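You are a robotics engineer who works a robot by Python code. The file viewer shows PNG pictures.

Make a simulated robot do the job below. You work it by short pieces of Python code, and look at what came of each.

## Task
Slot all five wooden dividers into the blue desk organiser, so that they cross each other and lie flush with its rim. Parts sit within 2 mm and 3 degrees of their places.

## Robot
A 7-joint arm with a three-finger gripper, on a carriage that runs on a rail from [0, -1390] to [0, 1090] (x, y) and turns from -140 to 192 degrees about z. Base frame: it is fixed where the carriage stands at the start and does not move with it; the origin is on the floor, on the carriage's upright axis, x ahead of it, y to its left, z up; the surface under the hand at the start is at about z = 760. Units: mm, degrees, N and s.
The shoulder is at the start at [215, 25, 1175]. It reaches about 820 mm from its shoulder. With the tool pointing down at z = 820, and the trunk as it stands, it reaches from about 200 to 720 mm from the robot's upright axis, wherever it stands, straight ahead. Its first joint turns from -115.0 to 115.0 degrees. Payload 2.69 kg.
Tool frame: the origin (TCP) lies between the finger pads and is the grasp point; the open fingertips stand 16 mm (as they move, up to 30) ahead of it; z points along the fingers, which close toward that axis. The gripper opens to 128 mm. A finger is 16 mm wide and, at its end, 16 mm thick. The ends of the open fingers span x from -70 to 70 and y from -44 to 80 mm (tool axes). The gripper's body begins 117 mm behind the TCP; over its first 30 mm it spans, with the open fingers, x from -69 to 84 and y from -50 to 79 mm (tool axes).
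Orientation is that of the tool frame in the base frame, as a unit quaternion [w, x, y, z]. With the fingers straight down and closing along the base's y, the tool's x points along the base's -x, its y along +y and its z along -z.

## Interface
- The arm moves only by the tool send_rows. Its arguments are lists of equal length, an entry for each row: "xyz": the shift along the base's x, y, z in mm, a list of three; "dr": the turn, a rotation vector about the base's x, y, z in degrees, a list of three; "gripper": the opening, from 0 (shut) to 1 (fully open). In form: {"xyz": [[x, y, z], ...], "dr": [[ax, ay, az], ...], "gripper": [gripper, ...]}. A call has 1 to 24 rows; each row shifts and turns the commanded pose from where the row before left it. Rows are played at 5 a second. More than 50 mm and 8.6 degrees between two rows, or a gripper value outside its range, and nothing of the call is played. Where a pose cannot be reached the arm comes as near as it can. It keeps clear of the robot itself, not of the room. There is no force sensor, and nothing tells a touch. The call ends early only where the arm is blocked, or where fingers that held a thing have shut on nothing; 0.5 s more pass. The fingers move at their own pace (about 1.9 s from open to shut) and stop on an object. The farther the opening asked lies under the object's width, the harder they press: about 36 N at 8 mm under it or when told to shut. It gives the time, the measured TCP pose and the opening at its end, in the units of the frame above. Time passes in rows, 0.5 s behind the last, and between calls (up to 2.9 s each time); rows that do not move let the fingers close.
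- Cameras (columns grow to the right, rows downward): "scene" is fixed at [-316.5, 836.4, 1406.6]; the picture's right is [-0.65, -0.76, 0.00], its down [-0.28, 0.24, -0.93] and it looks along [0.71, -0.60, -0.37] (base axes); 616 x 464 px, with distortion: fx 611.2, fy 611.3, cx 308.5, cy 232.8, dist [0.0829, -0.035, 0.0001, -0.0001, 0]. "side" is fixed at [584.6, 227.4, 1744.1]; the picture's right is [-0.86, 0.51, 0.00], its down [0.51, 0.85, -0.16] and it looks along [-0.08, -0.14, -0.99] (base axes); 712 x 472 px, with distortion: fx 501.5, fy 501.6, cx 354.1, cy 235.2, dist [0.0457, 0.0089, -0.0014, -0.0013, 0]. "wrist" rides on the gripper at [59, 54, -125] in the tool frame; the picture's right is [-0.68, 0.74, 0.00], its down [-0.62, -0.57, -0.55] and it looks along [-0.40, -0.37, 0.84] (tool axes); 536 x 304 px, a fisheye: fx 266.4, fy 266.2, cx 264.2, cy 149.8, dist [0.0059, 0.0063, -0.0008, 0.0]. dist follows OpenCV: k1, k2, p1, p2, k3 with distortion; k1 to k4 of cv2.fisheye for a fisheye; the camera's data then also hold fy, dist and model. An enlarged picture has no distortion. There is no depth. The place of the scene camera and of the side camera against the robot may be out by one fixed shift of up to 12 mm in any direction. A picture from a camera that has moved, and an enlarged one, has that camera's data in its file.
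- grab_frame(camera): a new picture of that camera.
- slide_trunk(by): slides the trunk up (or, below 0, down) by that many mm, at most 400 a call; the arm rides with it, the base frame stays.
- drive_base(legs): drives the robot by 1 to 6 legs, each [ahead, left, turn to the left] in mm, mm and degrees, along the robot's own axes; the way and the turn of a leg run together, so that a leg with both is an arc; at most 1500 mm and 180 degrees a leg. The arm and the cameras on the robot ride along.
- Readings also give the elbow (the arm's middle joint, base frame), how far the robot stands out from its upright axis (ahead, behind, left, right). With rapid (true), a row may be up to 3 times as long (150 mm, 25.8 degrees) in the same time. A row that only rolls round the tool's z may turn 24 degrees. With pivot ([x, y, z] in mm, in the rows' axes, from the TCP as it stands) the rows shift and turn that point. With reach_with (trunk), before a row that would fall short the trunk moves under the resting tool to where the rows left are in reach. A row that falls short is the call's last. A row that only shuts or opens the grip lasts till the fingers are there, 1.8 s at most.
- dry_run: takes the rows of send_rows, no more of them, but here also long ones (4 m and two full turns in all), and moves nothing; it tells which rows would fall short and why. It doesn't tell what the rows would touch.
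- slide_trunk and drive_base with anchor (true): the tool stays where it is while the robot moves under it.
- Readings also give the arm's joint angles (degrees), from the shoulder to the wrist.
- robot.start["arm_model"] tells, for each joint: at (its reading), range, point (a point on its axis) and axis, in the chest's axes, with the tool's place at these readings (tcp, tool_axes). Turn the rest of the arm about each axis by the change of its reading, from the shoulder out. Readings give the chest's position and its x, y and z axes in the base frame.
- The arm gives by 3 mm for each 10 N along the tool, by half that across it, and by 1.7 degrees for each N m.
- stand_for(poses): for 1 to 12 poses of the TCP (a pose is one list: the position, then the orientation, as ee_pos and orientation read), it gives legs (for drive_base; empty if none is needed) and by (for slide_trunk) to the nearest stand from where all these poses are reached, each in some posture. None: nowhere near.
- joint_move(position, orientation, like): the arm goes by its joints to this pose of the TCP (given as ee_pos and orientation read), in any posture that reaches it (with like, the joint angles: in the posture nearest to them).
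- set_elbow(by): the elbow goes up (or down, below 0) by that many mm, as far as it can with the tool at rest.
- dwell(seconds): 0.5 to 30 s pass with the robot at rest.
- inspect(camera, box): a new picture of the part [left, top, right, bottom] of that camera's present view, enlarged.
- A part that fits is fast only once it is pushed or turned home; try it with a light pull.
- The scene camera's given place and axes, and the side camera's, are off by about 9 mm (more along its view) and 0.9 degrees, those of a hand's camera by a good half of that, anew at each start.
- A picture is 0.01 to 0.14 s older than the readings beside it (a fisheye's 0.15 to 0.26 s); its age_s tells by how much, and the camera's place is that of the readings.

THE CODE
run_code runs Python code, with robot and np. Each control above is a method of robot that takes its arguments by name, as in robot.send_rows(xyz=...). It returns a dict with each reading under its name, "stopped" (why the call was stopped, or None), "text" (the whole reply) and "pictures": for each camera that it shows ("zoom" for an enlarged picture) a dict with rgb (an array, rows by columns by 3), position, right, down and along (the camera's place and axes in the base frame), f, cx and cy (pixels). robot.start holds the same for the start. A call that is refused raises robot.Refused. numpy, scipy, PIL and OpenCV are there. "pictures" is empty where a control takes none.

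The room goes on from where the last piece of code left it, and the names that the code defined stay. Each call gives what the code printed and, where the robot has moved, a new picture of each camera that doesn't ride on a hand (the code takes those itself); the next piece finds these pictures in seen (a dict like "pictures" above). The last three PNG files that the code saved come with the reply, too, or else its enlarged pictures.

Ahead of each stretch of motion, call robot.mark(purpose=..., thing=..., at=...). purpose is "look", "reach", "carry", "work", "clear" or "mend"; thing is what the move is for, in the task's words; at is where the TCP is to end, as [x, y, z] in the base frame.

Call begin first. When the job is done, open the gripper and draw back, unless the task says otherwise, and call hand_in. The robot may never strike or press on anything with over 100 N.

Request:
begin()

```text
The code runs in /workdir/runs/start0.
time: 0.0
ee_pos: [356.7, 234.6, 1076.3]
orientation: [0.001, 0.0, 1.0, 0.0]
grip_width: 127.9
joint angles: [-9.0, -46.9, 3.5, 126.5, -15.6, 58.3, 40.3]
elbow: [243.6, 69.5, 1481.4]
trunk travel left (down, up): [-812.0, 178.0]
robot x, y, heading: [-1.4, -2.0, 0.2]
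stands out: [437.0, 219.0, 1300.0, 1600.0]
chest position: [-0.4, -1.3, 1195.9]
chest axes: [[1.0, 0.0, 0.0], [0.0, 1.0, 0.0], [0.0, 0.0, 1.0]]
at 0 s; pictures: scene, side
```

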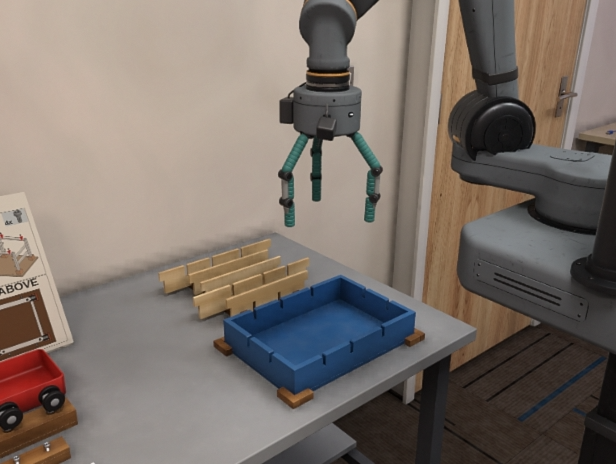

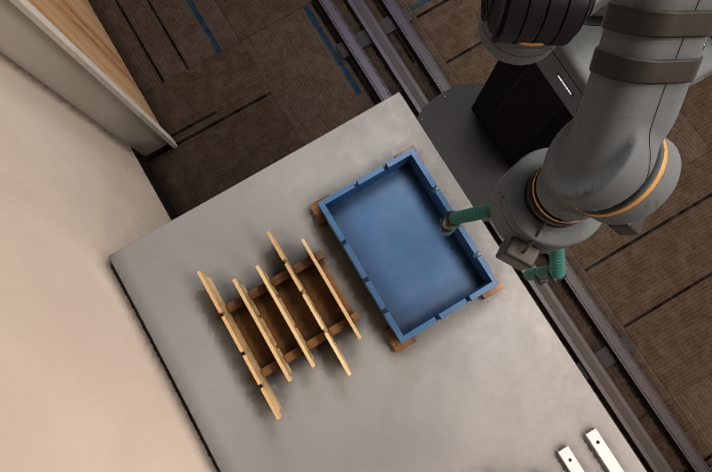

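```python
print(robot.start.keys())
for k,v in robot.start.items():
    if k!='pictures': print(k,v)
for k,p in robot.start['pictures'].items():
    print(k,{a:(b if a!='rgb' else b.shape) for a,b in p.items()})
from PIL import Image
import cv2
def save(p,name,scale=1):
    im=Image.fromarray(np.array(p['rgb']).astype(np.uint8))
    if scale!=1: im=im.resize((int(im.width*scale),int(im.height*scale)),Image.BICUBIC)
    im.save(name)
z1=robot.inspect(camera='side',box=[180,215,380,430])
z2=robot.inspect(camera='side',box=[300,135,520,360])
z3=robot.inspect(camera='scene',box=[145,220,325,335])
for i,z in enumerate([z1,z2,z3]):
    print(z['text']); p=z['pictures']['zoom']; print({a:(b if a!='rgb' else b.shape) for a,b in p.items()})
    save(p,f'z{i}.png')
```

```text
dict_keys(['stopped', 'text', 'time', 'ee_pos', 'orientation', 'grip_width', 'joint angles', 'elbow', 'trunk travel left (down, up)', 'robot x, y, heading', 'stands out', 'chest position', 'chest axes', 'pictures', 'arm_model'])
stopped None
text time: 0.0
ee_pos: [356.7, 234.6, 1076.3]
orientation: [0.001, 0.0, 1.0, 0.0]
grip_width: 127.9
joint angles: [-9.0, -46.9, 3.5, 126.5, -15.6, 58.3, 40.3]
elbow: [243.6, 69.5, 1481.4]
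trunk travel left (down, up): [-812.0, 178.0]
robot x, y, heading: [-1.4, -2.0, 0.2]
stands out: [437.0, 219.0, 1300.0, 1600.0]
chest position: [-0.4, -1.3, 1195.9]
chest axes: [[1.0, 0.0, 0.0], [0.0, 1.0, 0.0], [0.0, 0.0, 1.0]]
time 0.0
ee_pos [356.7, 234.6, 1076.3]
orientation [0.001, 0.0, 1.0, 0.0]
grip_width 127.9
joint angles [-9.0, -46.9, 3.5, 126.5, -15.6, 58.3, 40.3]
elbow [243.6, 69.5, 1481.4]
trunk travel left (down, up) [-812.0, 178.0]
robot x, y, heading [-1.4, -2.0, 0.2]
stands out [437.0, 219.0, 1300.0, 1600.0]
chest position [-0.4, -1.3, 1195.9]
chest axes [[1.0, 0.0, 0.0], [0.0, 1.0, 0.0], [0.0, 0.0, 1.0]]
arm_model {'at': [-9.03, -46.88, 3.53, 126.55, -15.6, 58.34, 40.32], 'range': [[-112.0, 112.0], [-135.0, 135.0], [-18.0, 155.0], [2.0, 147.0], [-164.0, 164.0], [-164.0, 164.0], [-172.0, 172.0]], 'point': [[60.0, 0.0, -100.0], [215.1, 24.6, -20.0], [215.1, 24.6, 0.0], [244.6, 68.3, 284.5], [289.3, 134.3, 263.4], [357.2, 234.7, 161.3], [357.2, 234.7, 91.3]], 'axis': [[0.0, 0.0, -1.0], [0.0, 0.0, -1.0], [-0.8282, 0.5605, 0.0], [-0.8282, 0.5605, 0.0], [0.4289, 0.6337, -0.6438], [-0.5602, 0.6603, -0.5001], [-0.0001, 0.0, -1.0]], 'slides': [False, False, False, False, False, False, False], 'tcp': [357.2, 234.7, -118.7], 'tool_axes': [[-1.0, 0.0001, 0.0001], [0.0001, 1.0, 0.0], [-0.0001, 0.0, -1.0]]}
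scene {'position': array([-316.5,  836.4, 1406.6]), 'right': array([-0.6466, -0.7628,  0.    ]), 'down': array([-0.2843,  0.241 , -0.928 ]), 'along': array([ 0.7079, -0.6   , -0.3727]), 'f': 611.2, 'cx': 308.5, 'cy': 232.8, 'fy': 611.3, 'dist': array([ 0.0829, -0.035 ,  0.0001, -0.0001,  0.    ]), 'model': 'radial', 'age_s': 0.113, 'rgb': (464, 616, 3)}
wrist {'position': array([ 298.3,  290.6, 1202.9]), 'right': array([0.6764, 0.7366, 0.0014]), 'down': array([ 0.6153, -0.5661,  0.5487]), 'along': array([ 0.4049, -0.3703, -0.836 ]), 'f': 266.4, 'cx': 264.2, 'cy': 149.8, 'fy': 266.2, 'dist': array([ 0.0059,  0.0063, -0.0008,  0.    ]), 'model': 'fisheye', 'age_s': 0.214, 'rgb': (304, 536, 3)}
side {'position': array([ 584.6,  227.4, 1744.1]), 'right': array([-0.8577,  0.5141,  0.    ]), 'down': array([ 0.5076,  0.8469, -0.1584]), 'along': array([-0.0815, -0.1359, -0.9874]), 'f': 501.5, 'cx': 354.1, 'cy': 235.2, 'fy': 501.6, 'dist': array([ 0.0457,  0.0089, -0.0014, -0.0013,  0.    ]), 'model': 'radial', 'age_s': 0.072, 'rgb': (472, 712, 3)}
2.22 times; it has an f, cx and cy of its own
{'position': array([ 584.6,  227.4, 1744.1]), 'right': array([-0.8577,  0.5141,  0.    ]), 'down': array([ 0.5076,  0.8469, -0.1584]), 'along': array([-0.0815, -0.1359, -0.9874]), 'f': 1112.7, 'cx': 518.9, 'cy': 44.7, 'age_s': 0.072, 'rgb': (475, 712, 3)}
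2.12 times; it has an f, cx and cy of its own
{'position': array([ 584.6,  227.4, 1744.1]), 'right': array([-0.8577,  0.5141,  0.    ]), 'down': array([ 0.5076,  0.8469, -0.1584]), 'along': array([-0.0815, -0.1359, -0.9874]), 'f': 1060.9, 'cx': 238.3, 'cy': 211.2, 'age_s': 0.072, 'rgb': (475, 712, 3)}
3.44 times; it has an f, cx and cy of its own
{'position': array([-316.5,  836.4, 1406.6]), 'right': array([-0.6466, -0.7628,  0.    ]), 'down': array([-0.2843,  0.241 , -0.928 ]), 'along': array([ 0.7079, -0.6   , -0.3727]), 'f': 2103.5, 'cx': 559.2, 'cy': 77.5, 'age_s': 0.113, 'rgb': (462, 616, 3)}
at 0 s; pictures: z0.png, z1.png, z2.png
```

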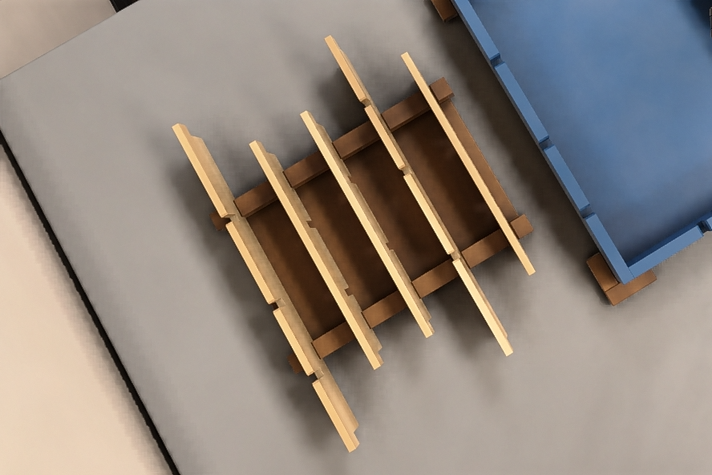

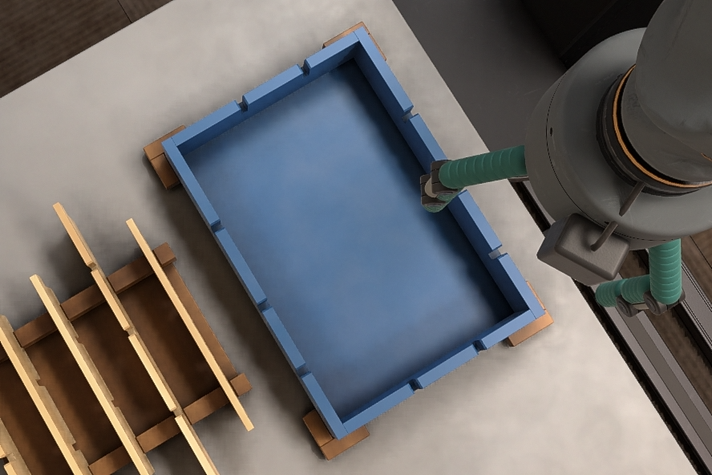

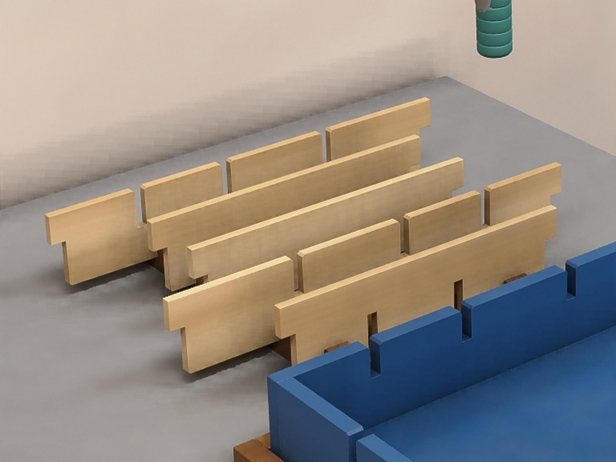

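```python
w0=robot.grab_frame(camera='wrist')
print(w0.keys(), w0['text'])
save(w0['pictures']['wrist'],'w0.png',2)
z4=robot.inspect(camera='scene',box=[205,260,435,415])
save(z4['pictures']['zoom'],'z4.png',2)
z5=robot.inspect(camera='scene',box=[260,80,400,240])
save(z5['pictures']['zoom'],'z5.png',2)
```

```text
dict_keys(['stopped', 'text', 'taken', 'pictures']) taken
at 0 s; pictures: w0.png, z4.png, z5.png
```

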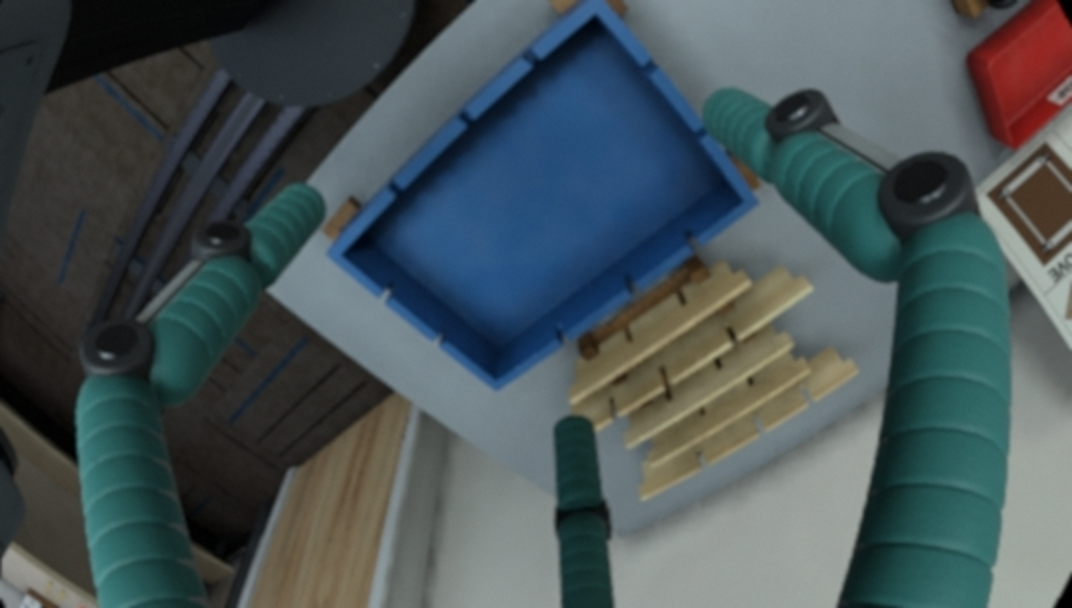

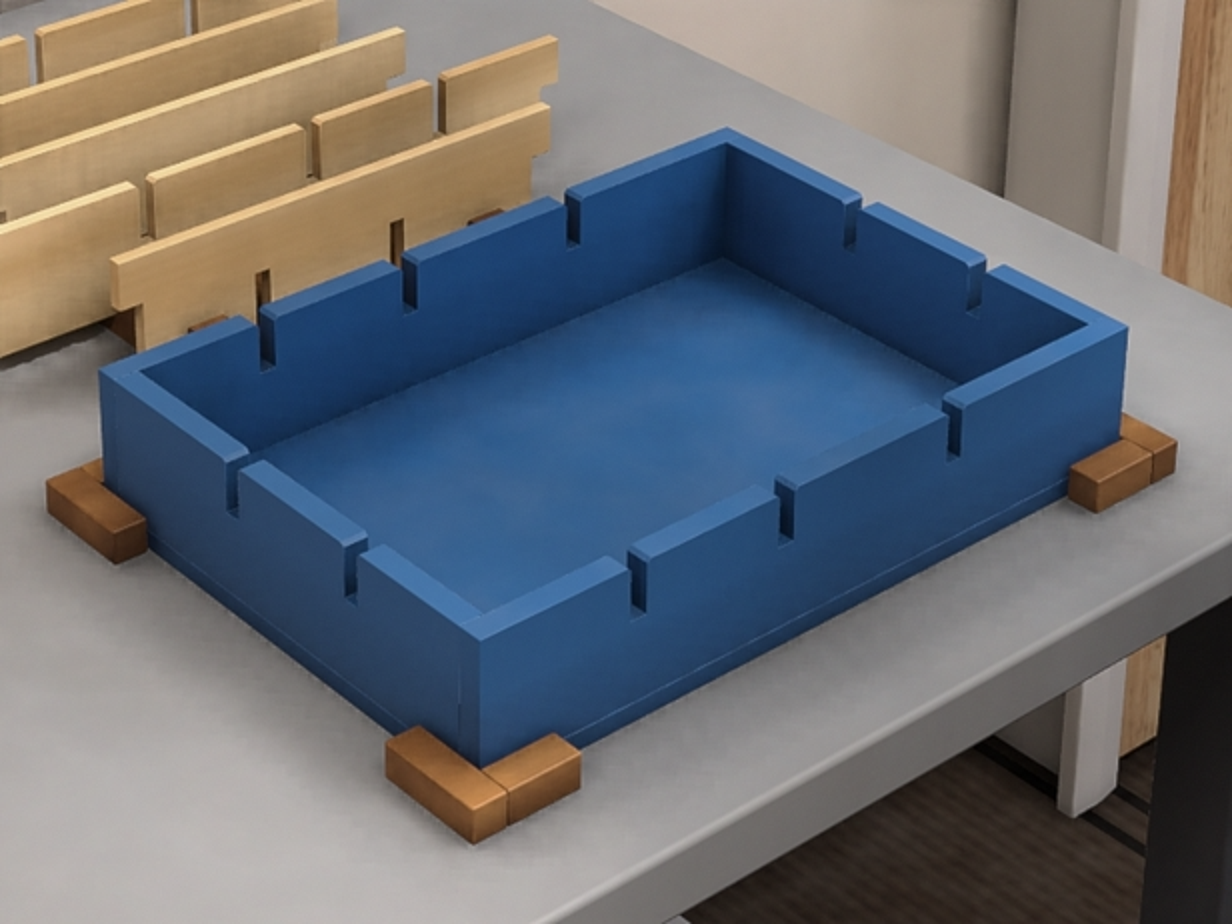

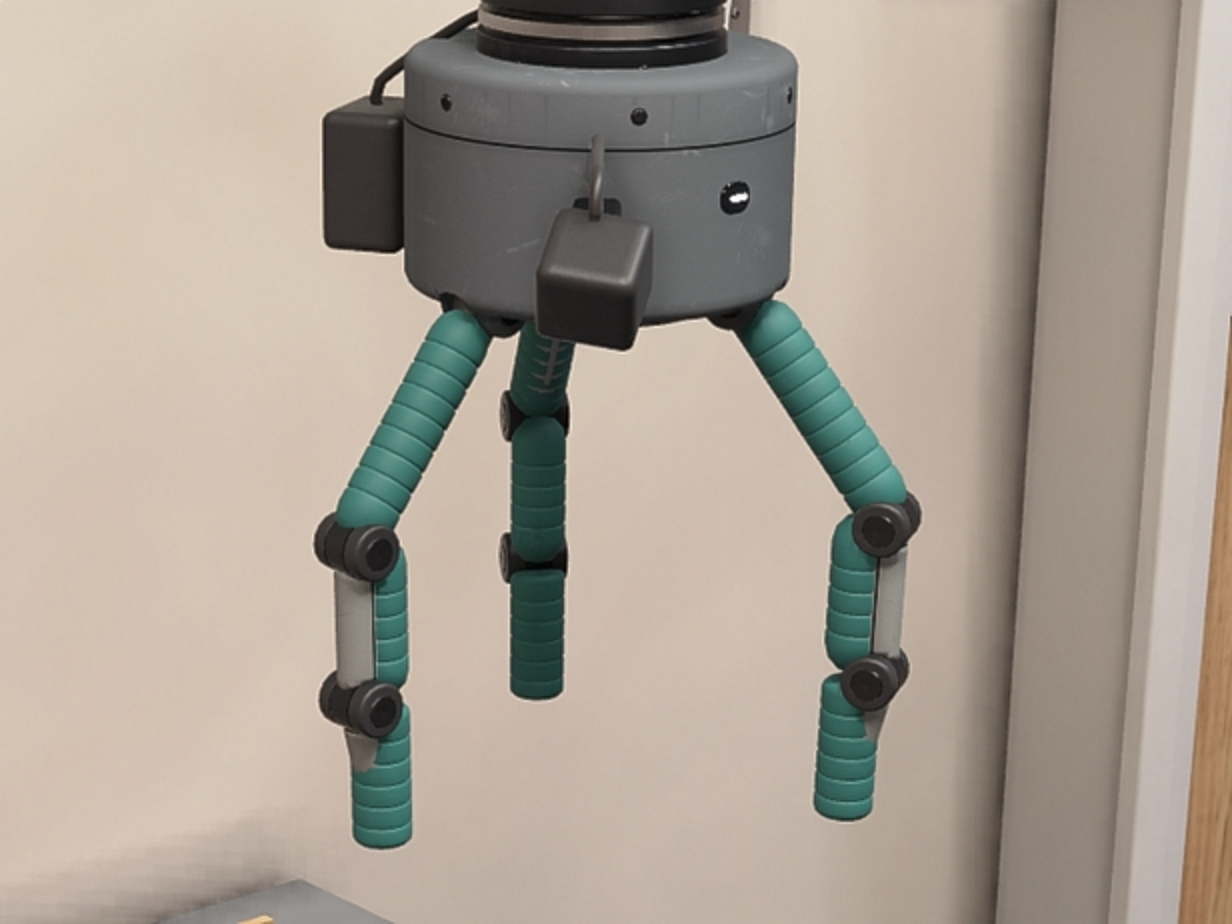

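```python
import time
from scipy.spatial.transform import Rotation as Rot
from scipy.optimize import least_squares
SZ={'side':(712,472),'scene':(616,464),'wrist':(536,304)}
def camR(p):
    R=np.array([p['right'],p['down'],p['along']],float).T
    u,s,vt=np.linalg.svd(R); return u@vt
def zoom(cam,box):
    return robot.inspect(camera=cam,box=[float(b) for b in box])['pictures']['zoom']
def mosaic(cam,box,z=5.0):
    W,H=SZ[cam]; w,h=W/z,H/z
    l,t,r,b=box
    nx=max(1,int(np.ceil((r-l-w)/(w*0.8)))+1); ny=max(1,int(np.ceil((b-t-h)/(h*0.8)))+1)
    xs=np.linspace(l,r-w,nx) if nx>1 else [(l+r-w)/2]; ys=np.linspace(t,b-h,ny) if ny>1 else [(t+b-h)/2]
    tiles=[zoom(cam,[x,y,x+w,y+h]) for y in ys for x in xs]
    return tiles
t0=time.time()
a=zoom('wrist',[200,100,290,151]); print(time.time()-t0); print({k:(v if k!='rgb' else v.shape) for k,v in a.items()})
b=zoom('wrist',[280,120,440,260]); print({k:(v if k!='rgb' else v.shape) for k,v in b.items()})
c=zoom('side',[300,160,420,240]); print({k:(v if k!='rgb' else v.shape) for k,v in c.items()})
save(a,'a.png',2);save(b,'b.png',2);save(c,'c.png',2)
```

```text
1.067220687866211
{'position': array([ 298.3,  290.6, 1202.9]), 'right': array([0.6764, 0.7366, 0.0014]), 'down': array([ 0.6153, -0.5661,  0.5487]), 'along': array([ 0.4049, -0.3703, -0.836 ]), 'f': 1545.6, 'cx': 384.2, 'cy': 413.0, 'age_s': 0.214, 'rgb': (536, 536, 3)}
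{'position': array([ 298.3,  290.6, 1202.9]), 'right': array([0.6764, 0.7366, 0.0014]), 'down': array([ 0.6153, -0.5661,  0.5487]), 'along': array([ 0.4049, -0.3703, -0.836 ]), 'f': 696.6, 'cx': -41.6, 'cy': 132.4, 'age_s': 0.214, 'rgb': (536, 536, 3)}
{'position': array([ 584.6,  227.4, 1744.1]), 'right': array([-0.8577,  0.5141,  0.    ]), 'down': array([ 0.5076,  0.8469, -0.1584]), 'along': array([-0.0815, -0.1359, -0.9874]), 'f': 2976.2, 'cx': 320.8, 'cy': 445.8, 'age_s': 0.072, 'rgb': (475, 712, 3)}
at 0 s; pictures: a.png, b.png, c.png
```

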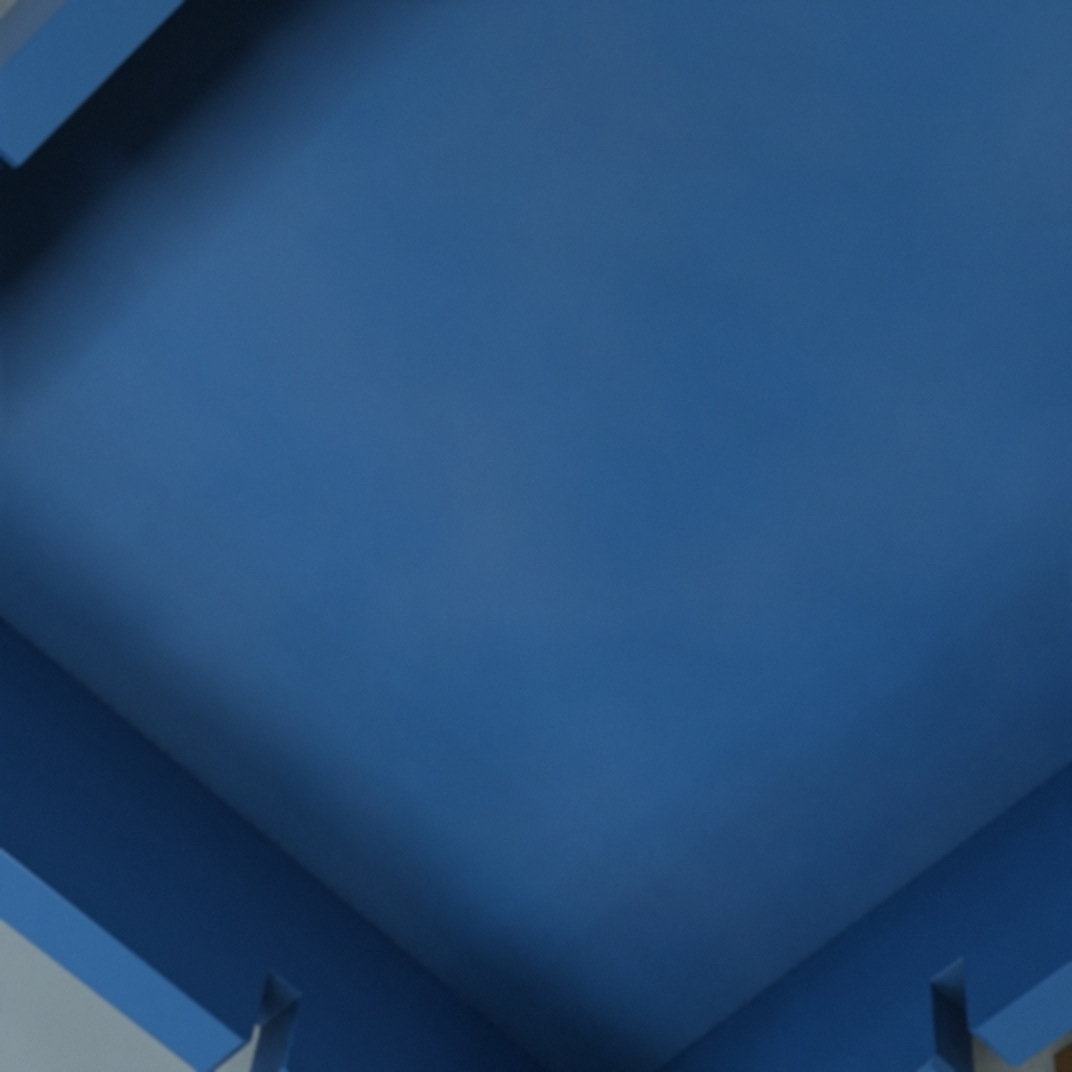

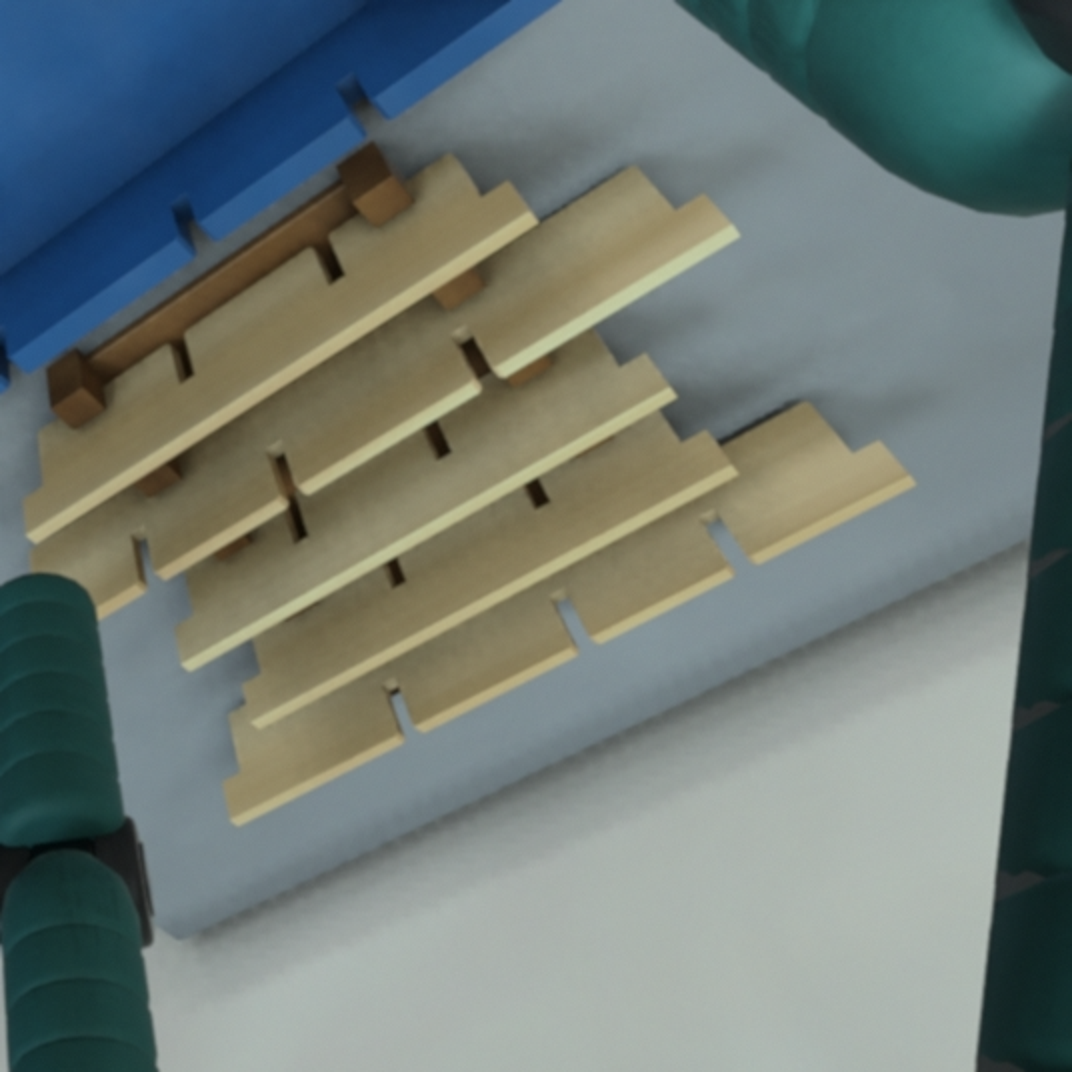

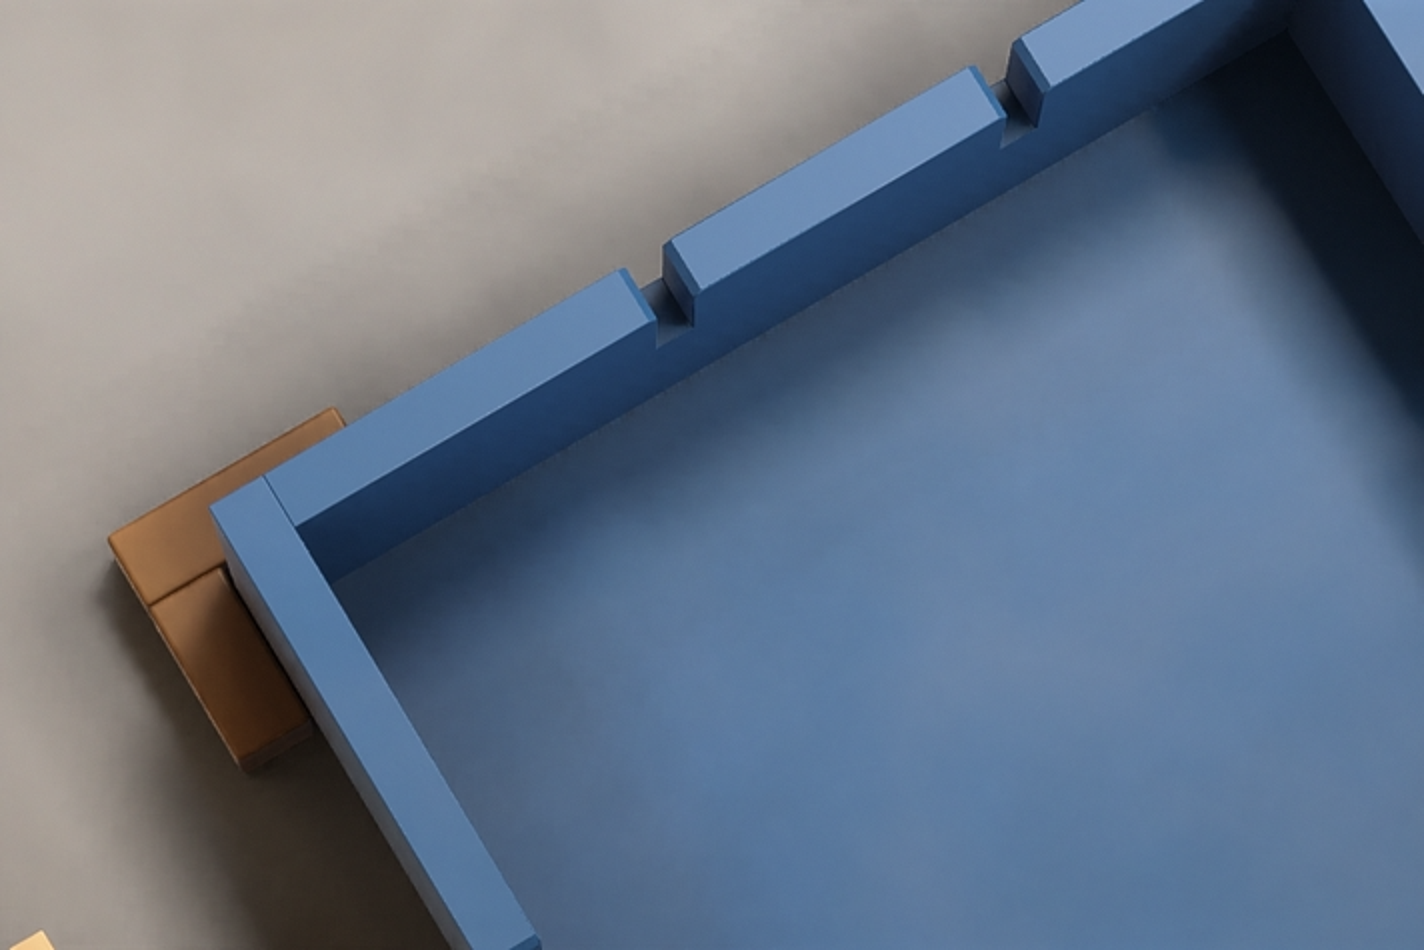

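```python
import pickle
def stitch(tiles,f):
    ex=[]
    for t in tiles:
        h,w=t['rgb'].shape[:2]
        ex.append([(-t['cx'])/t['f'],(-t['cy'])/t['f'],(w-1-t['cx'])/t['f'],(h-1-t['cy'])/t['f']])
    ex=np.array(ex); x0,y0=ex[:,:2].min(0); x1,y1=ex[:,2:].max(0)
    W=int((x1-x0)*f)+1;H=int((y1-y0)*f)+1
    cx,cy=-x0*f,-y0*f
    acc=np.zeros((H,W,3),np.float32); ws=np.zeros((H,W),np.float32)
    for t in tiles:
        h,w=t['rgb'].shape[:2]; s=f/t['f']
        M=np.array([[s,0,cx-s*t['cx']],[0,s,cy-s*t['cy']]])
        wy=np.minimum(np.arange(h),h-1-np.arange(h))[:,None]; wx=np.minimum(np.arange(w),w-1-np.arange(w))[None,:]
        wt=(np.minimum(wy,wx).astype(np.float32)/100)**4
        im=cv2.warpAffine(np.asarray(t['rgb']).astype(np.float32),M,(W,H),flags=cv2.INTER_CUBIC,borderMode=cv2.BORDER_REPLICATE)
        ww=cv2.warpAffine(wt,M,(W,H))
        acc+=im*ww[...,None]; ws+=ww
    rgb=np.clip(acc/np.maximum(ws,1e-12)[...,None],0,255).astype(np.uint8)
    d={k:tiles[0][k] for k in ['position','right','down','along']}
    d.update(f=f,cx=cx,cy=cy,rgb=rgb,valid=ws>0)
    return d
ZS={'side':(712,475),'scene':(616,462),'wrist':(536,536)}
def mosaic(cam,box,z=5.0,f=None):
    W,H=ZS[cam]; w,h=W/z,H/z
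    l,t,r,b=box
    nx=max(1,int(np.ceil((r-l-w)/(w*0.85)))+1); ny=max(1,int(np.ceil((b-t-h)/(h*0.85)))+1)
    xs=np.linspace(l,r-w,nx) if nx>1 else [(l+r-w)/2]; ys=np.linspace(t,b-h,ny) if ny>1 else [(t+b-h)/2]
    tiles=[zoom(cam,[x,y,x+w,y+h]) for y in ys for x in xs]
    d=stitch(tiles,f or min(t['f'] for t in tiles)); d['cam']=cam; d['tiles']=tiles
    return d
V={}
t0=time.time()
V['side0']=mosaic('side',[185,135,580,430],5.5)
print(time.time()-t0)
V['scene0']=mosaic('scene',[150,225,435,415],5.5)
print(time.time()-t0)
for k in V: print(k,V[k]['rgb'].shape,V[k]['f'])
save(V['side0'],'a.png',0.6);save(V['scene0'],'b.png',0.8)
```

```text
14.704608678817749
21.253392696380615
side0 (1616, 2163, 3) 2757.0
scene0 (1040, 1563, 3) 3364.5
at 0 s; pictures: a.png, b.png
```

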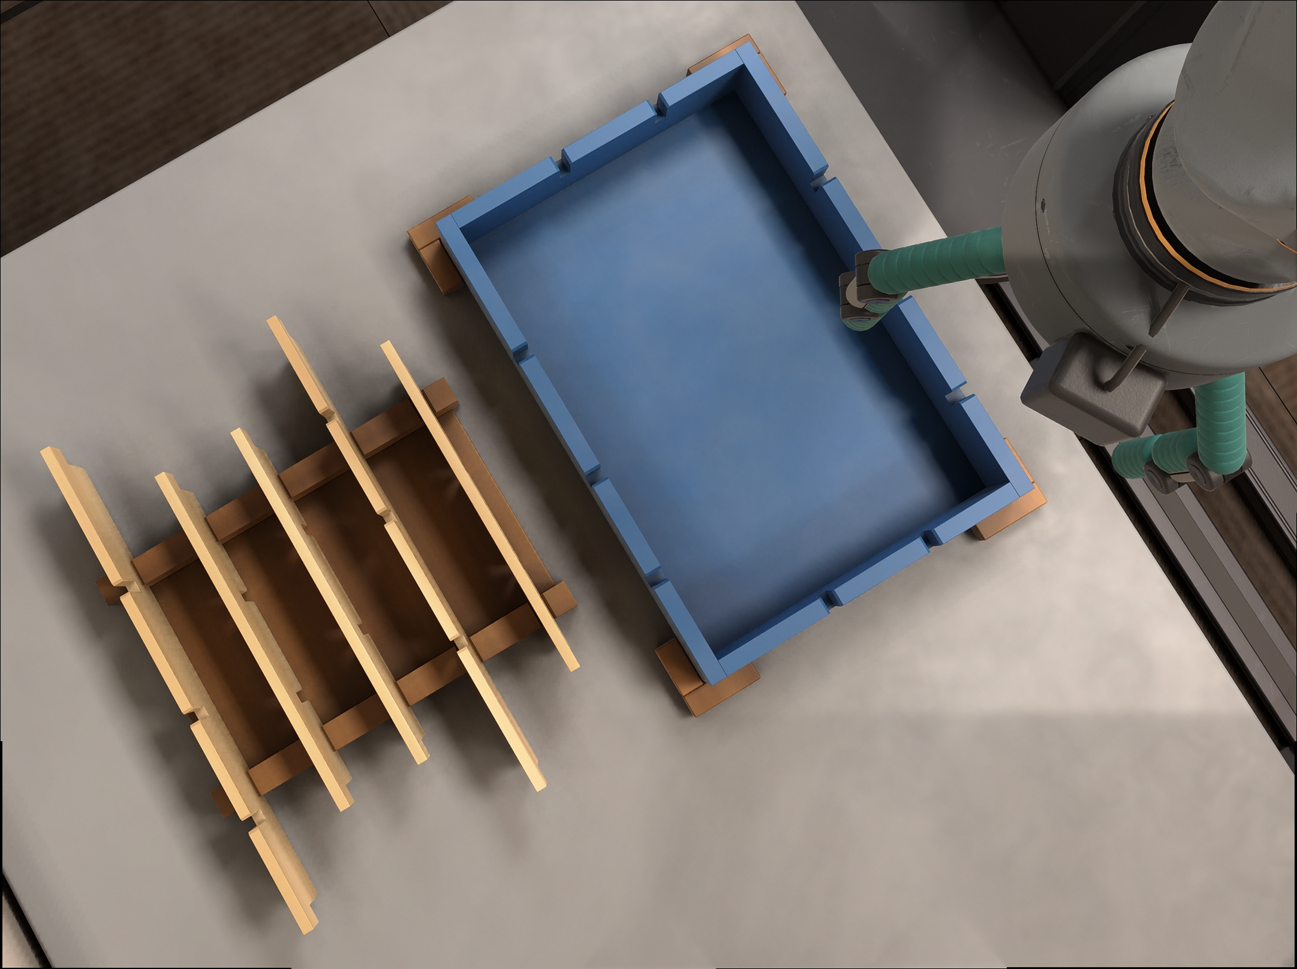

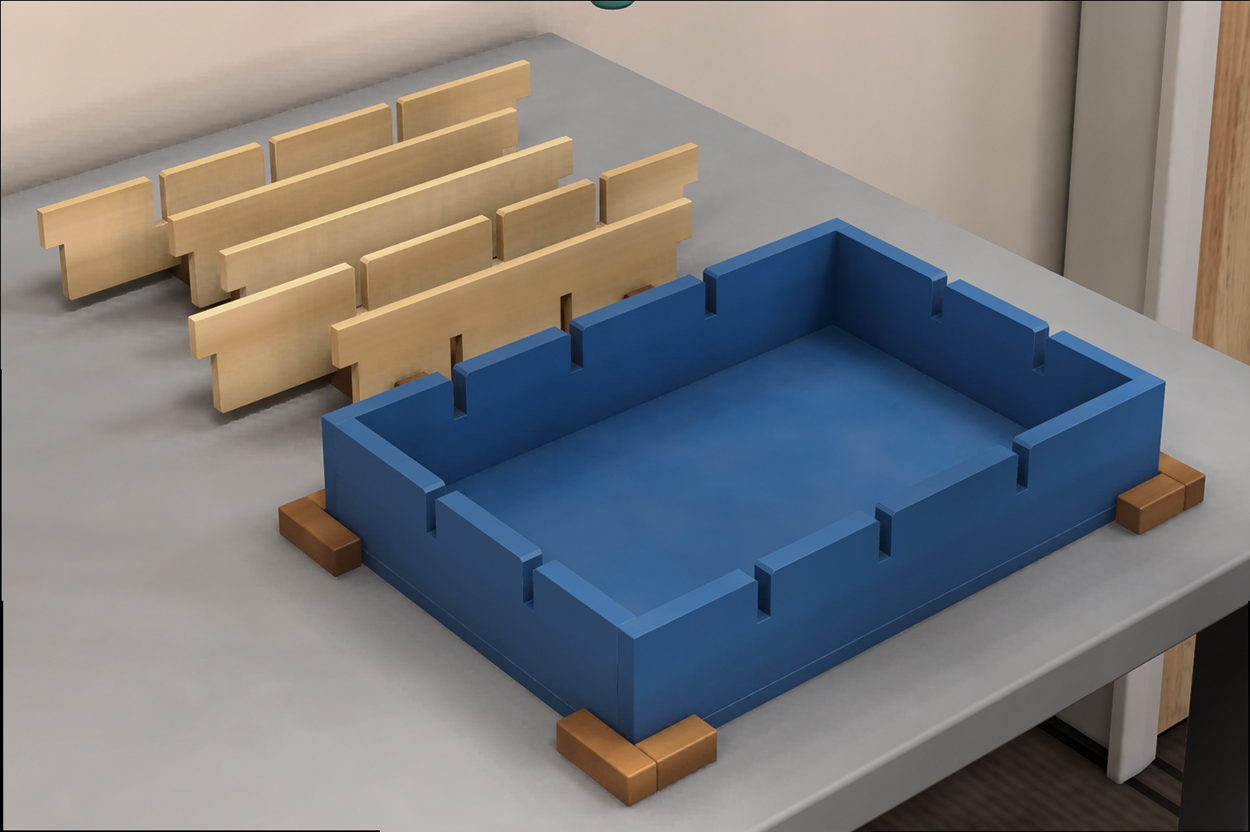

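```python
V['wrist0']=mosaic('wrist',[110,0,450,280],5.0,f=1300)
V['sceneh0']=mosaic('scene',[265,70,395,240],5.5)
for k in V: print(k,V[k]['rgb'].shape,V[k]['f'],[round(t['f']) for t in V[k]['tiles']])
save(V['wrist0'],'a.png',0.6);save(V['sceneh0'],'b.png',1)
```

```text
side0 (1616, 2163, 3) 2757.0 [2760, 2760, 2760, 2760, 2757, 2757, 2757, 2760, 2760, 2760, 2762, 2762, 2770, 2766, 2769, 2767]
scene0 (1040, 1563, 3) 3364.5 [3367, 3364, 3367, 3373, 3364, 3373, 3386, 3372, 3379]
wrist0 (1915, 2208, 3) 1300 [954, 1100, 1053, 822, 1100, 1276, 1234, 977, 996, 1163, 1120, 865]
sceneh0 (932, 714, 3) 3363.7 [3367, 3369, 3364, 3367, 3364, 3367]
at 0 s; pictures: a.png, b.png
```

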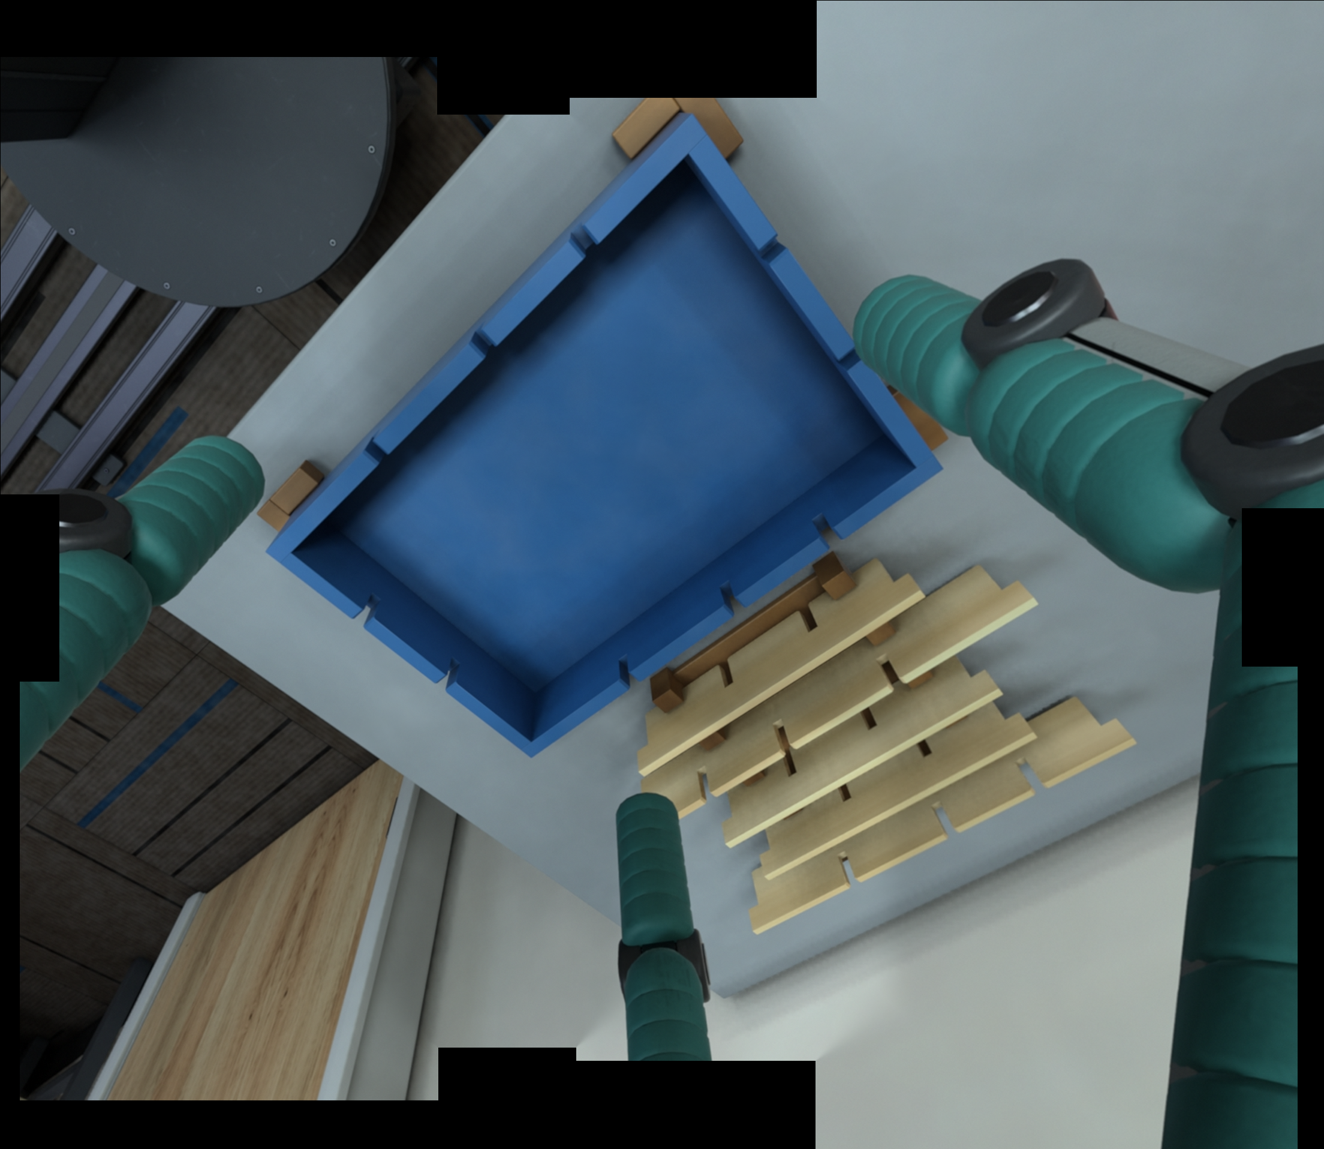

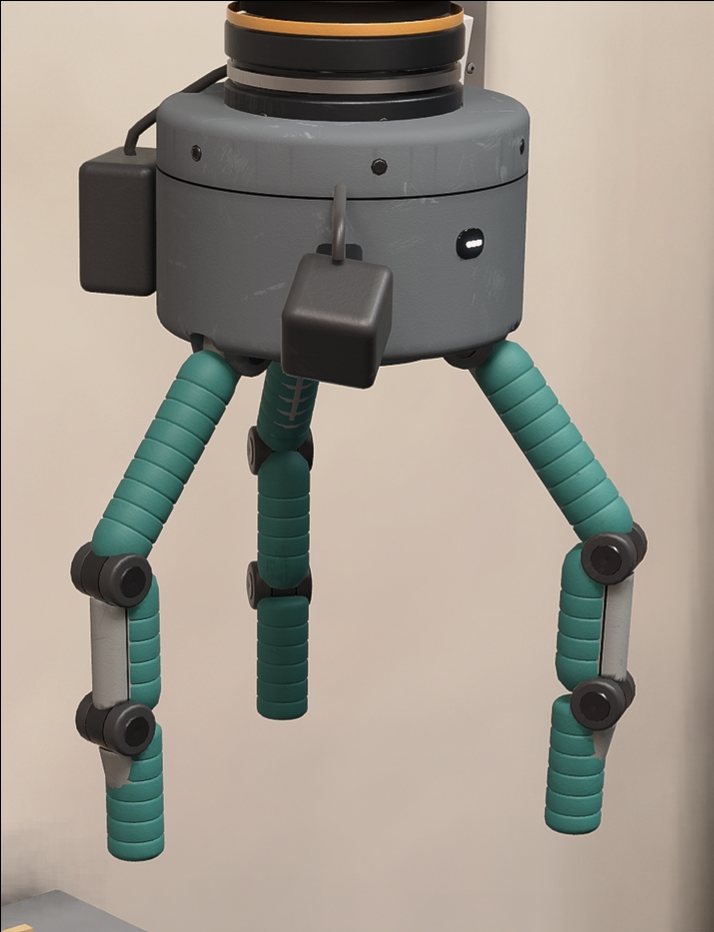

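```python
def q2R(q): return Rot.from_quat([q[1],q[2],q[3],q[0]]).as_matrix()
def R2q(R):
    q=Rot.from_matrix(R).as_quat(); return [q[3],q[0],q[1],q[2]]
def rv(v): return Rot.from_rotvec(np.radians(v)).as_matrix()
def Rz(a): return rv([0,0,a])
for k in V: V[k]['ee']=np.array(robot.start['ee_pos']);V[k]['q']=np.array(robot.start['orientation'])
def campose(v,P):
    R=camR(v); c=v['cam']
    d=np.array([P[f'{c}_{i}'] for i in range(6)])
    return R@rv(d[3:]), np.array(v['position'])+R@d[:3]
def proj(v,P,X):
    R,c=campose(v,P); Y=(np.atleast_2d(X)-c)@R
    return np.c_[v['f']*Y[:,0]/Y[:,2]+v['cx'],v['f']*Y[:,1]/Y[:,2]+v['cy']]
P={};PR={}
for c,(a,b) in {'side':(10,.7),'scene':(10,.7),'wrist':(3.5,.4)}.items():
    for i in range(6): P[f'{c}_{i}']=0.;PR[f'{c}_{i}']=(0,a if i<3 else b)
P.update(ox=430,oy=170,oyaw=0,oz=820,L=300,W=210)
for i in range(5): P.update({f'd{i}x':600+45*i,f'd{i}y':170,f'd{i}yaw':0,f'd{i}z':820})
P.update(Ll=300,Ls=210)
long_={0:False,1:True,2:False,3:False,4:True}
obsC={'side0':(0.6,[(749,41),(436,222),(711,686),(1033,488)]),'scene0':(0.8,[(1165,381),(836,218),(322,414),(634,639)]),'wrist0':(0.6,[(266,551),(531,758),(943,468),(692,113)])}
obsD={'side0':[(386,343),(575,669),(272,318),(541,789),(236,431),(420,762),(161,475),(345,809),(46,450),(308,932)],
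'scene0':[(688,199),(335,328),(694,144),(192,318),(569,137),(223,253),(514,108),(171,218),(526,61),(41,210)],
'wrist0':[(642,774),(923,594),None,(1035,600),(729,844),(1001,690),(768,878),(1034,735),(756,931),(1134,740)]}
keys=list(P)
Rt0=q2R(robot.start['orientation']);t0_=np.array(robot.start['ee_pos'])
tips=np.array([[0,72,16],[-62.35,-36,16],[62.35,-36,16]])@Rt0.T+t0_
def res(x):
    p=dict(zip(keys,x));r=[]
    C=np.array([[-1,-1,0],[1,-1,0],[1,1,0],[-1,1,0]])*[p['W']/2,p['L']/2,0]@Rz(p['oyaw']).T+[p['ox'],p['oy'],p['oz']]
    D=[]
    for i in range(5):
        l=p['Ll'] if long_[i] else p['Ls']
        for s in(-1,1): D.append(Rz(p[f'd{i}yaw'])@[0,s*l/2,0]+[p[f'd{i}x'],p[f'd{i}y'],p[f'd{i}z']])
    for k,(s,o) in obsC.items():
        r+=list((proj(V[k],p,C)-np.array(o)/s).ravel()/1.5)
        for X,o in zip(D,obsD[k]):
            if o: r+=list((proj(V[k],p,X)[0]-np.array(o)/s)/2)
    r+=list((proj(V['sceneh0'],p,tips)-[(135,855),(282,713),(573,828)]).ravel()/3)
    r+=[(p[k]-m)/s for k,(m,s) in PR.items()]
    return np.array(r)
s=least_squares(res,[P[k] for k in keys]);P=dict(zip(keys,s.x))
sd=np.sqrt(np.diag(np.linalg.inv(s.jac.T@s.jac)))
for k,e in zip(keys,sd): print(k,round(P[k],2),round(e,2))
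print(np.round(s.fun,1))
```

```text
side_0 1.69 6.02
side_1 3.2 5.31
side_2 9.14 4.53
side_3 -0.37 0.32
side_4 0.21 0.32
side_5 -0.32 0.26
scene_0 -5.84 4.11
scene_1 4.38 2.1
scene_2 -4.74 5.74
scene_3 -0.51 0.12
scene_4 0.21 0.24
scene_5 -0.43 0.14
wrist_0 -3.29 1.25
wrist_1 -0.44 2.4
wrist_2 1.44 2.63
wrist_3 0.17 0.17
wrist_4 -0.25 0.19
wrist_5 -0.07 0.23
ox 431.89 3.12
oy 172.37 2.79
oyaw 0.07 0.25
oz 821.61 2.89
L 297.49 2.23
W 208.3 1.56
d0x 594.62 4.05
d0y 172.8 2.95
d0yaw -0.13 0.32
d0z 823.59 2.96
d1x 642.22 4.36
d1y 173.02 3.05
d1yaw -0.1 0.29
d1z 823.35 3.01
d2x 690.43 4.68
d2y 172.98 3.12
d2yaw -0.27 0.33
d2z 822.64 3.03
d3x 737.39 5.0
d3y 173.15 3.22
d3yaw -0.14 0.33
d3z 823.5 3.06
d4x 785.19 5.34
d4y 173.42 3.34
d4yaw -0.13 0.3
d4z 822.97 3.11
Ll 295.37 2.31
Ls 206.25 1.61
[ 0.4  0.4 -0.7  0.4  0.3 -0.6  0.4  0.2 -0.1  0.2 -0.3 -0.1  0.2  0.5
 -0.  -0.3 -0.2 -0.   0.7  0.2 -0.5 -0.2 -0.1 -0.3 -0.1 -0.2 -0.1 -0.2
 -0.   0.1  0.4 -1.  -0.1  1.1 -0.2 -0.2 -0.  -0.1 -0.  -1.   0.1  0.2
  0.3 -0.  -0.2  0.8 -0.4 -0.2 -0.1  0.1  0.3 -0.4  0.3  0.2 -0.3  0.3
 -0.7 -0.   0.3 -0.2 -0.1  0.   0.2  0.5  0.1 -0.7 -0.4 -0.6  0.3  0.3
 -0.3  0.3 -0.4  0.8 -0.4 -0.5  0.9 -0.6  0.   0.5  0.3 -0.3  0.1 -0.3
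  0.2  0.3 -0.2  0.2  0.2  0.3  0.9 -0.5  0.3 -0.5 -0.6  0.4 -0.5 -0.7
  0.3 -0.6 -0.9 -0.1  0.4  0.4 -0.6 -0.2]
at 0 s; pictures: none, as the robot has not moved
```

```python
def ortho(v,P,O,A,B,ar,br,s=4,grid=10):
    a=np.arange(ar[0],ar[1],1/s);b=np.arange(br[1],br[0],-1/s)
    aa,bb=np.meshgrid(a,b)
    X=np.array(O)+aa.reshape(-1,1)*np.array(A)+bb.reshape(-1,1)*np.array(B)
    uv=proj(v,P,X).reshape(len(b),len(a),2).astype(np.float32)
    im=cv2.remap(np.ascontiguousarray(v['rgb']),uv[...,0],uv[...,1],cv2.INTER_CUBIC)
    if grid:
        for g in np.arange(np.ceil(ar[0]/grid)*grid,ar[1],grid):
            x=int(round((g-ar[0])*s)); cv2.line(im,(x,0),(x,8),(255,0,0),1)
            if g%(2*grid)==0: cv2.putText(im,str(int(g)),(x-10,20),0,0.35,(255,255,255),1)
        for g in np.arange(np.ceil(br[0]/grid)*grid,br[1],grid):
            y=int(round((br[1]-g)*s)); cv2.line(im,(0,y),(8,y),(255,0,0),1)
            if g%(2*grid)==0: cv2.putText(im,str(int(g)),(10,y+4),0,0.35,(255,255,255),1)
    return im
def sv(im,n): Image.fromarray(im).save(n)
Ro=Rz(P['oyaw'])
sv(ortho(V['side0'],P,[P['ox'],P['oy'],P['oz']],Ro[:,1],-Ro[:,0],(-170,170),(-125,125)),'a.png')
ims=[]
for k,i in [('wrist0',0),('wrist0',1),('wrist0',2),('wrist0',3),('wrist0',4)]:
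    R=Rz(P[f'd{i}yaw'])
    ims.append(ortho(V[k],P,[P[f'd{i}x']-3,P[f'd{i}y'],P[f'd{i}z']],R[:,1],R[:,2],(-170,170),(-65,10)))
sv(np.vstack(ims),'b.png')
ims=[]
for k,i in [('scene0',0),('scene0',1),('scene0',4)]:
    R=Rz(P[f'd{i}yaw'])
    ims.append(ortho(V[k],P,[P[f'd{i}x']-3,P[f'd{i}y'],P[f'd{i}z']],R[:,1],R[:,2],(-170,170),(-65,10)))
ims.append(ortho(V[k],P,[P['ox']-P['W']/2,P['oy'],P['oz']],Ro[:,1],Ro[:,2],(-170,170),(-65,10)))
sv(np.vstack(ims),'c.png')
```

```text
at 0 s; pictures: a.png, b.png, c.png
```

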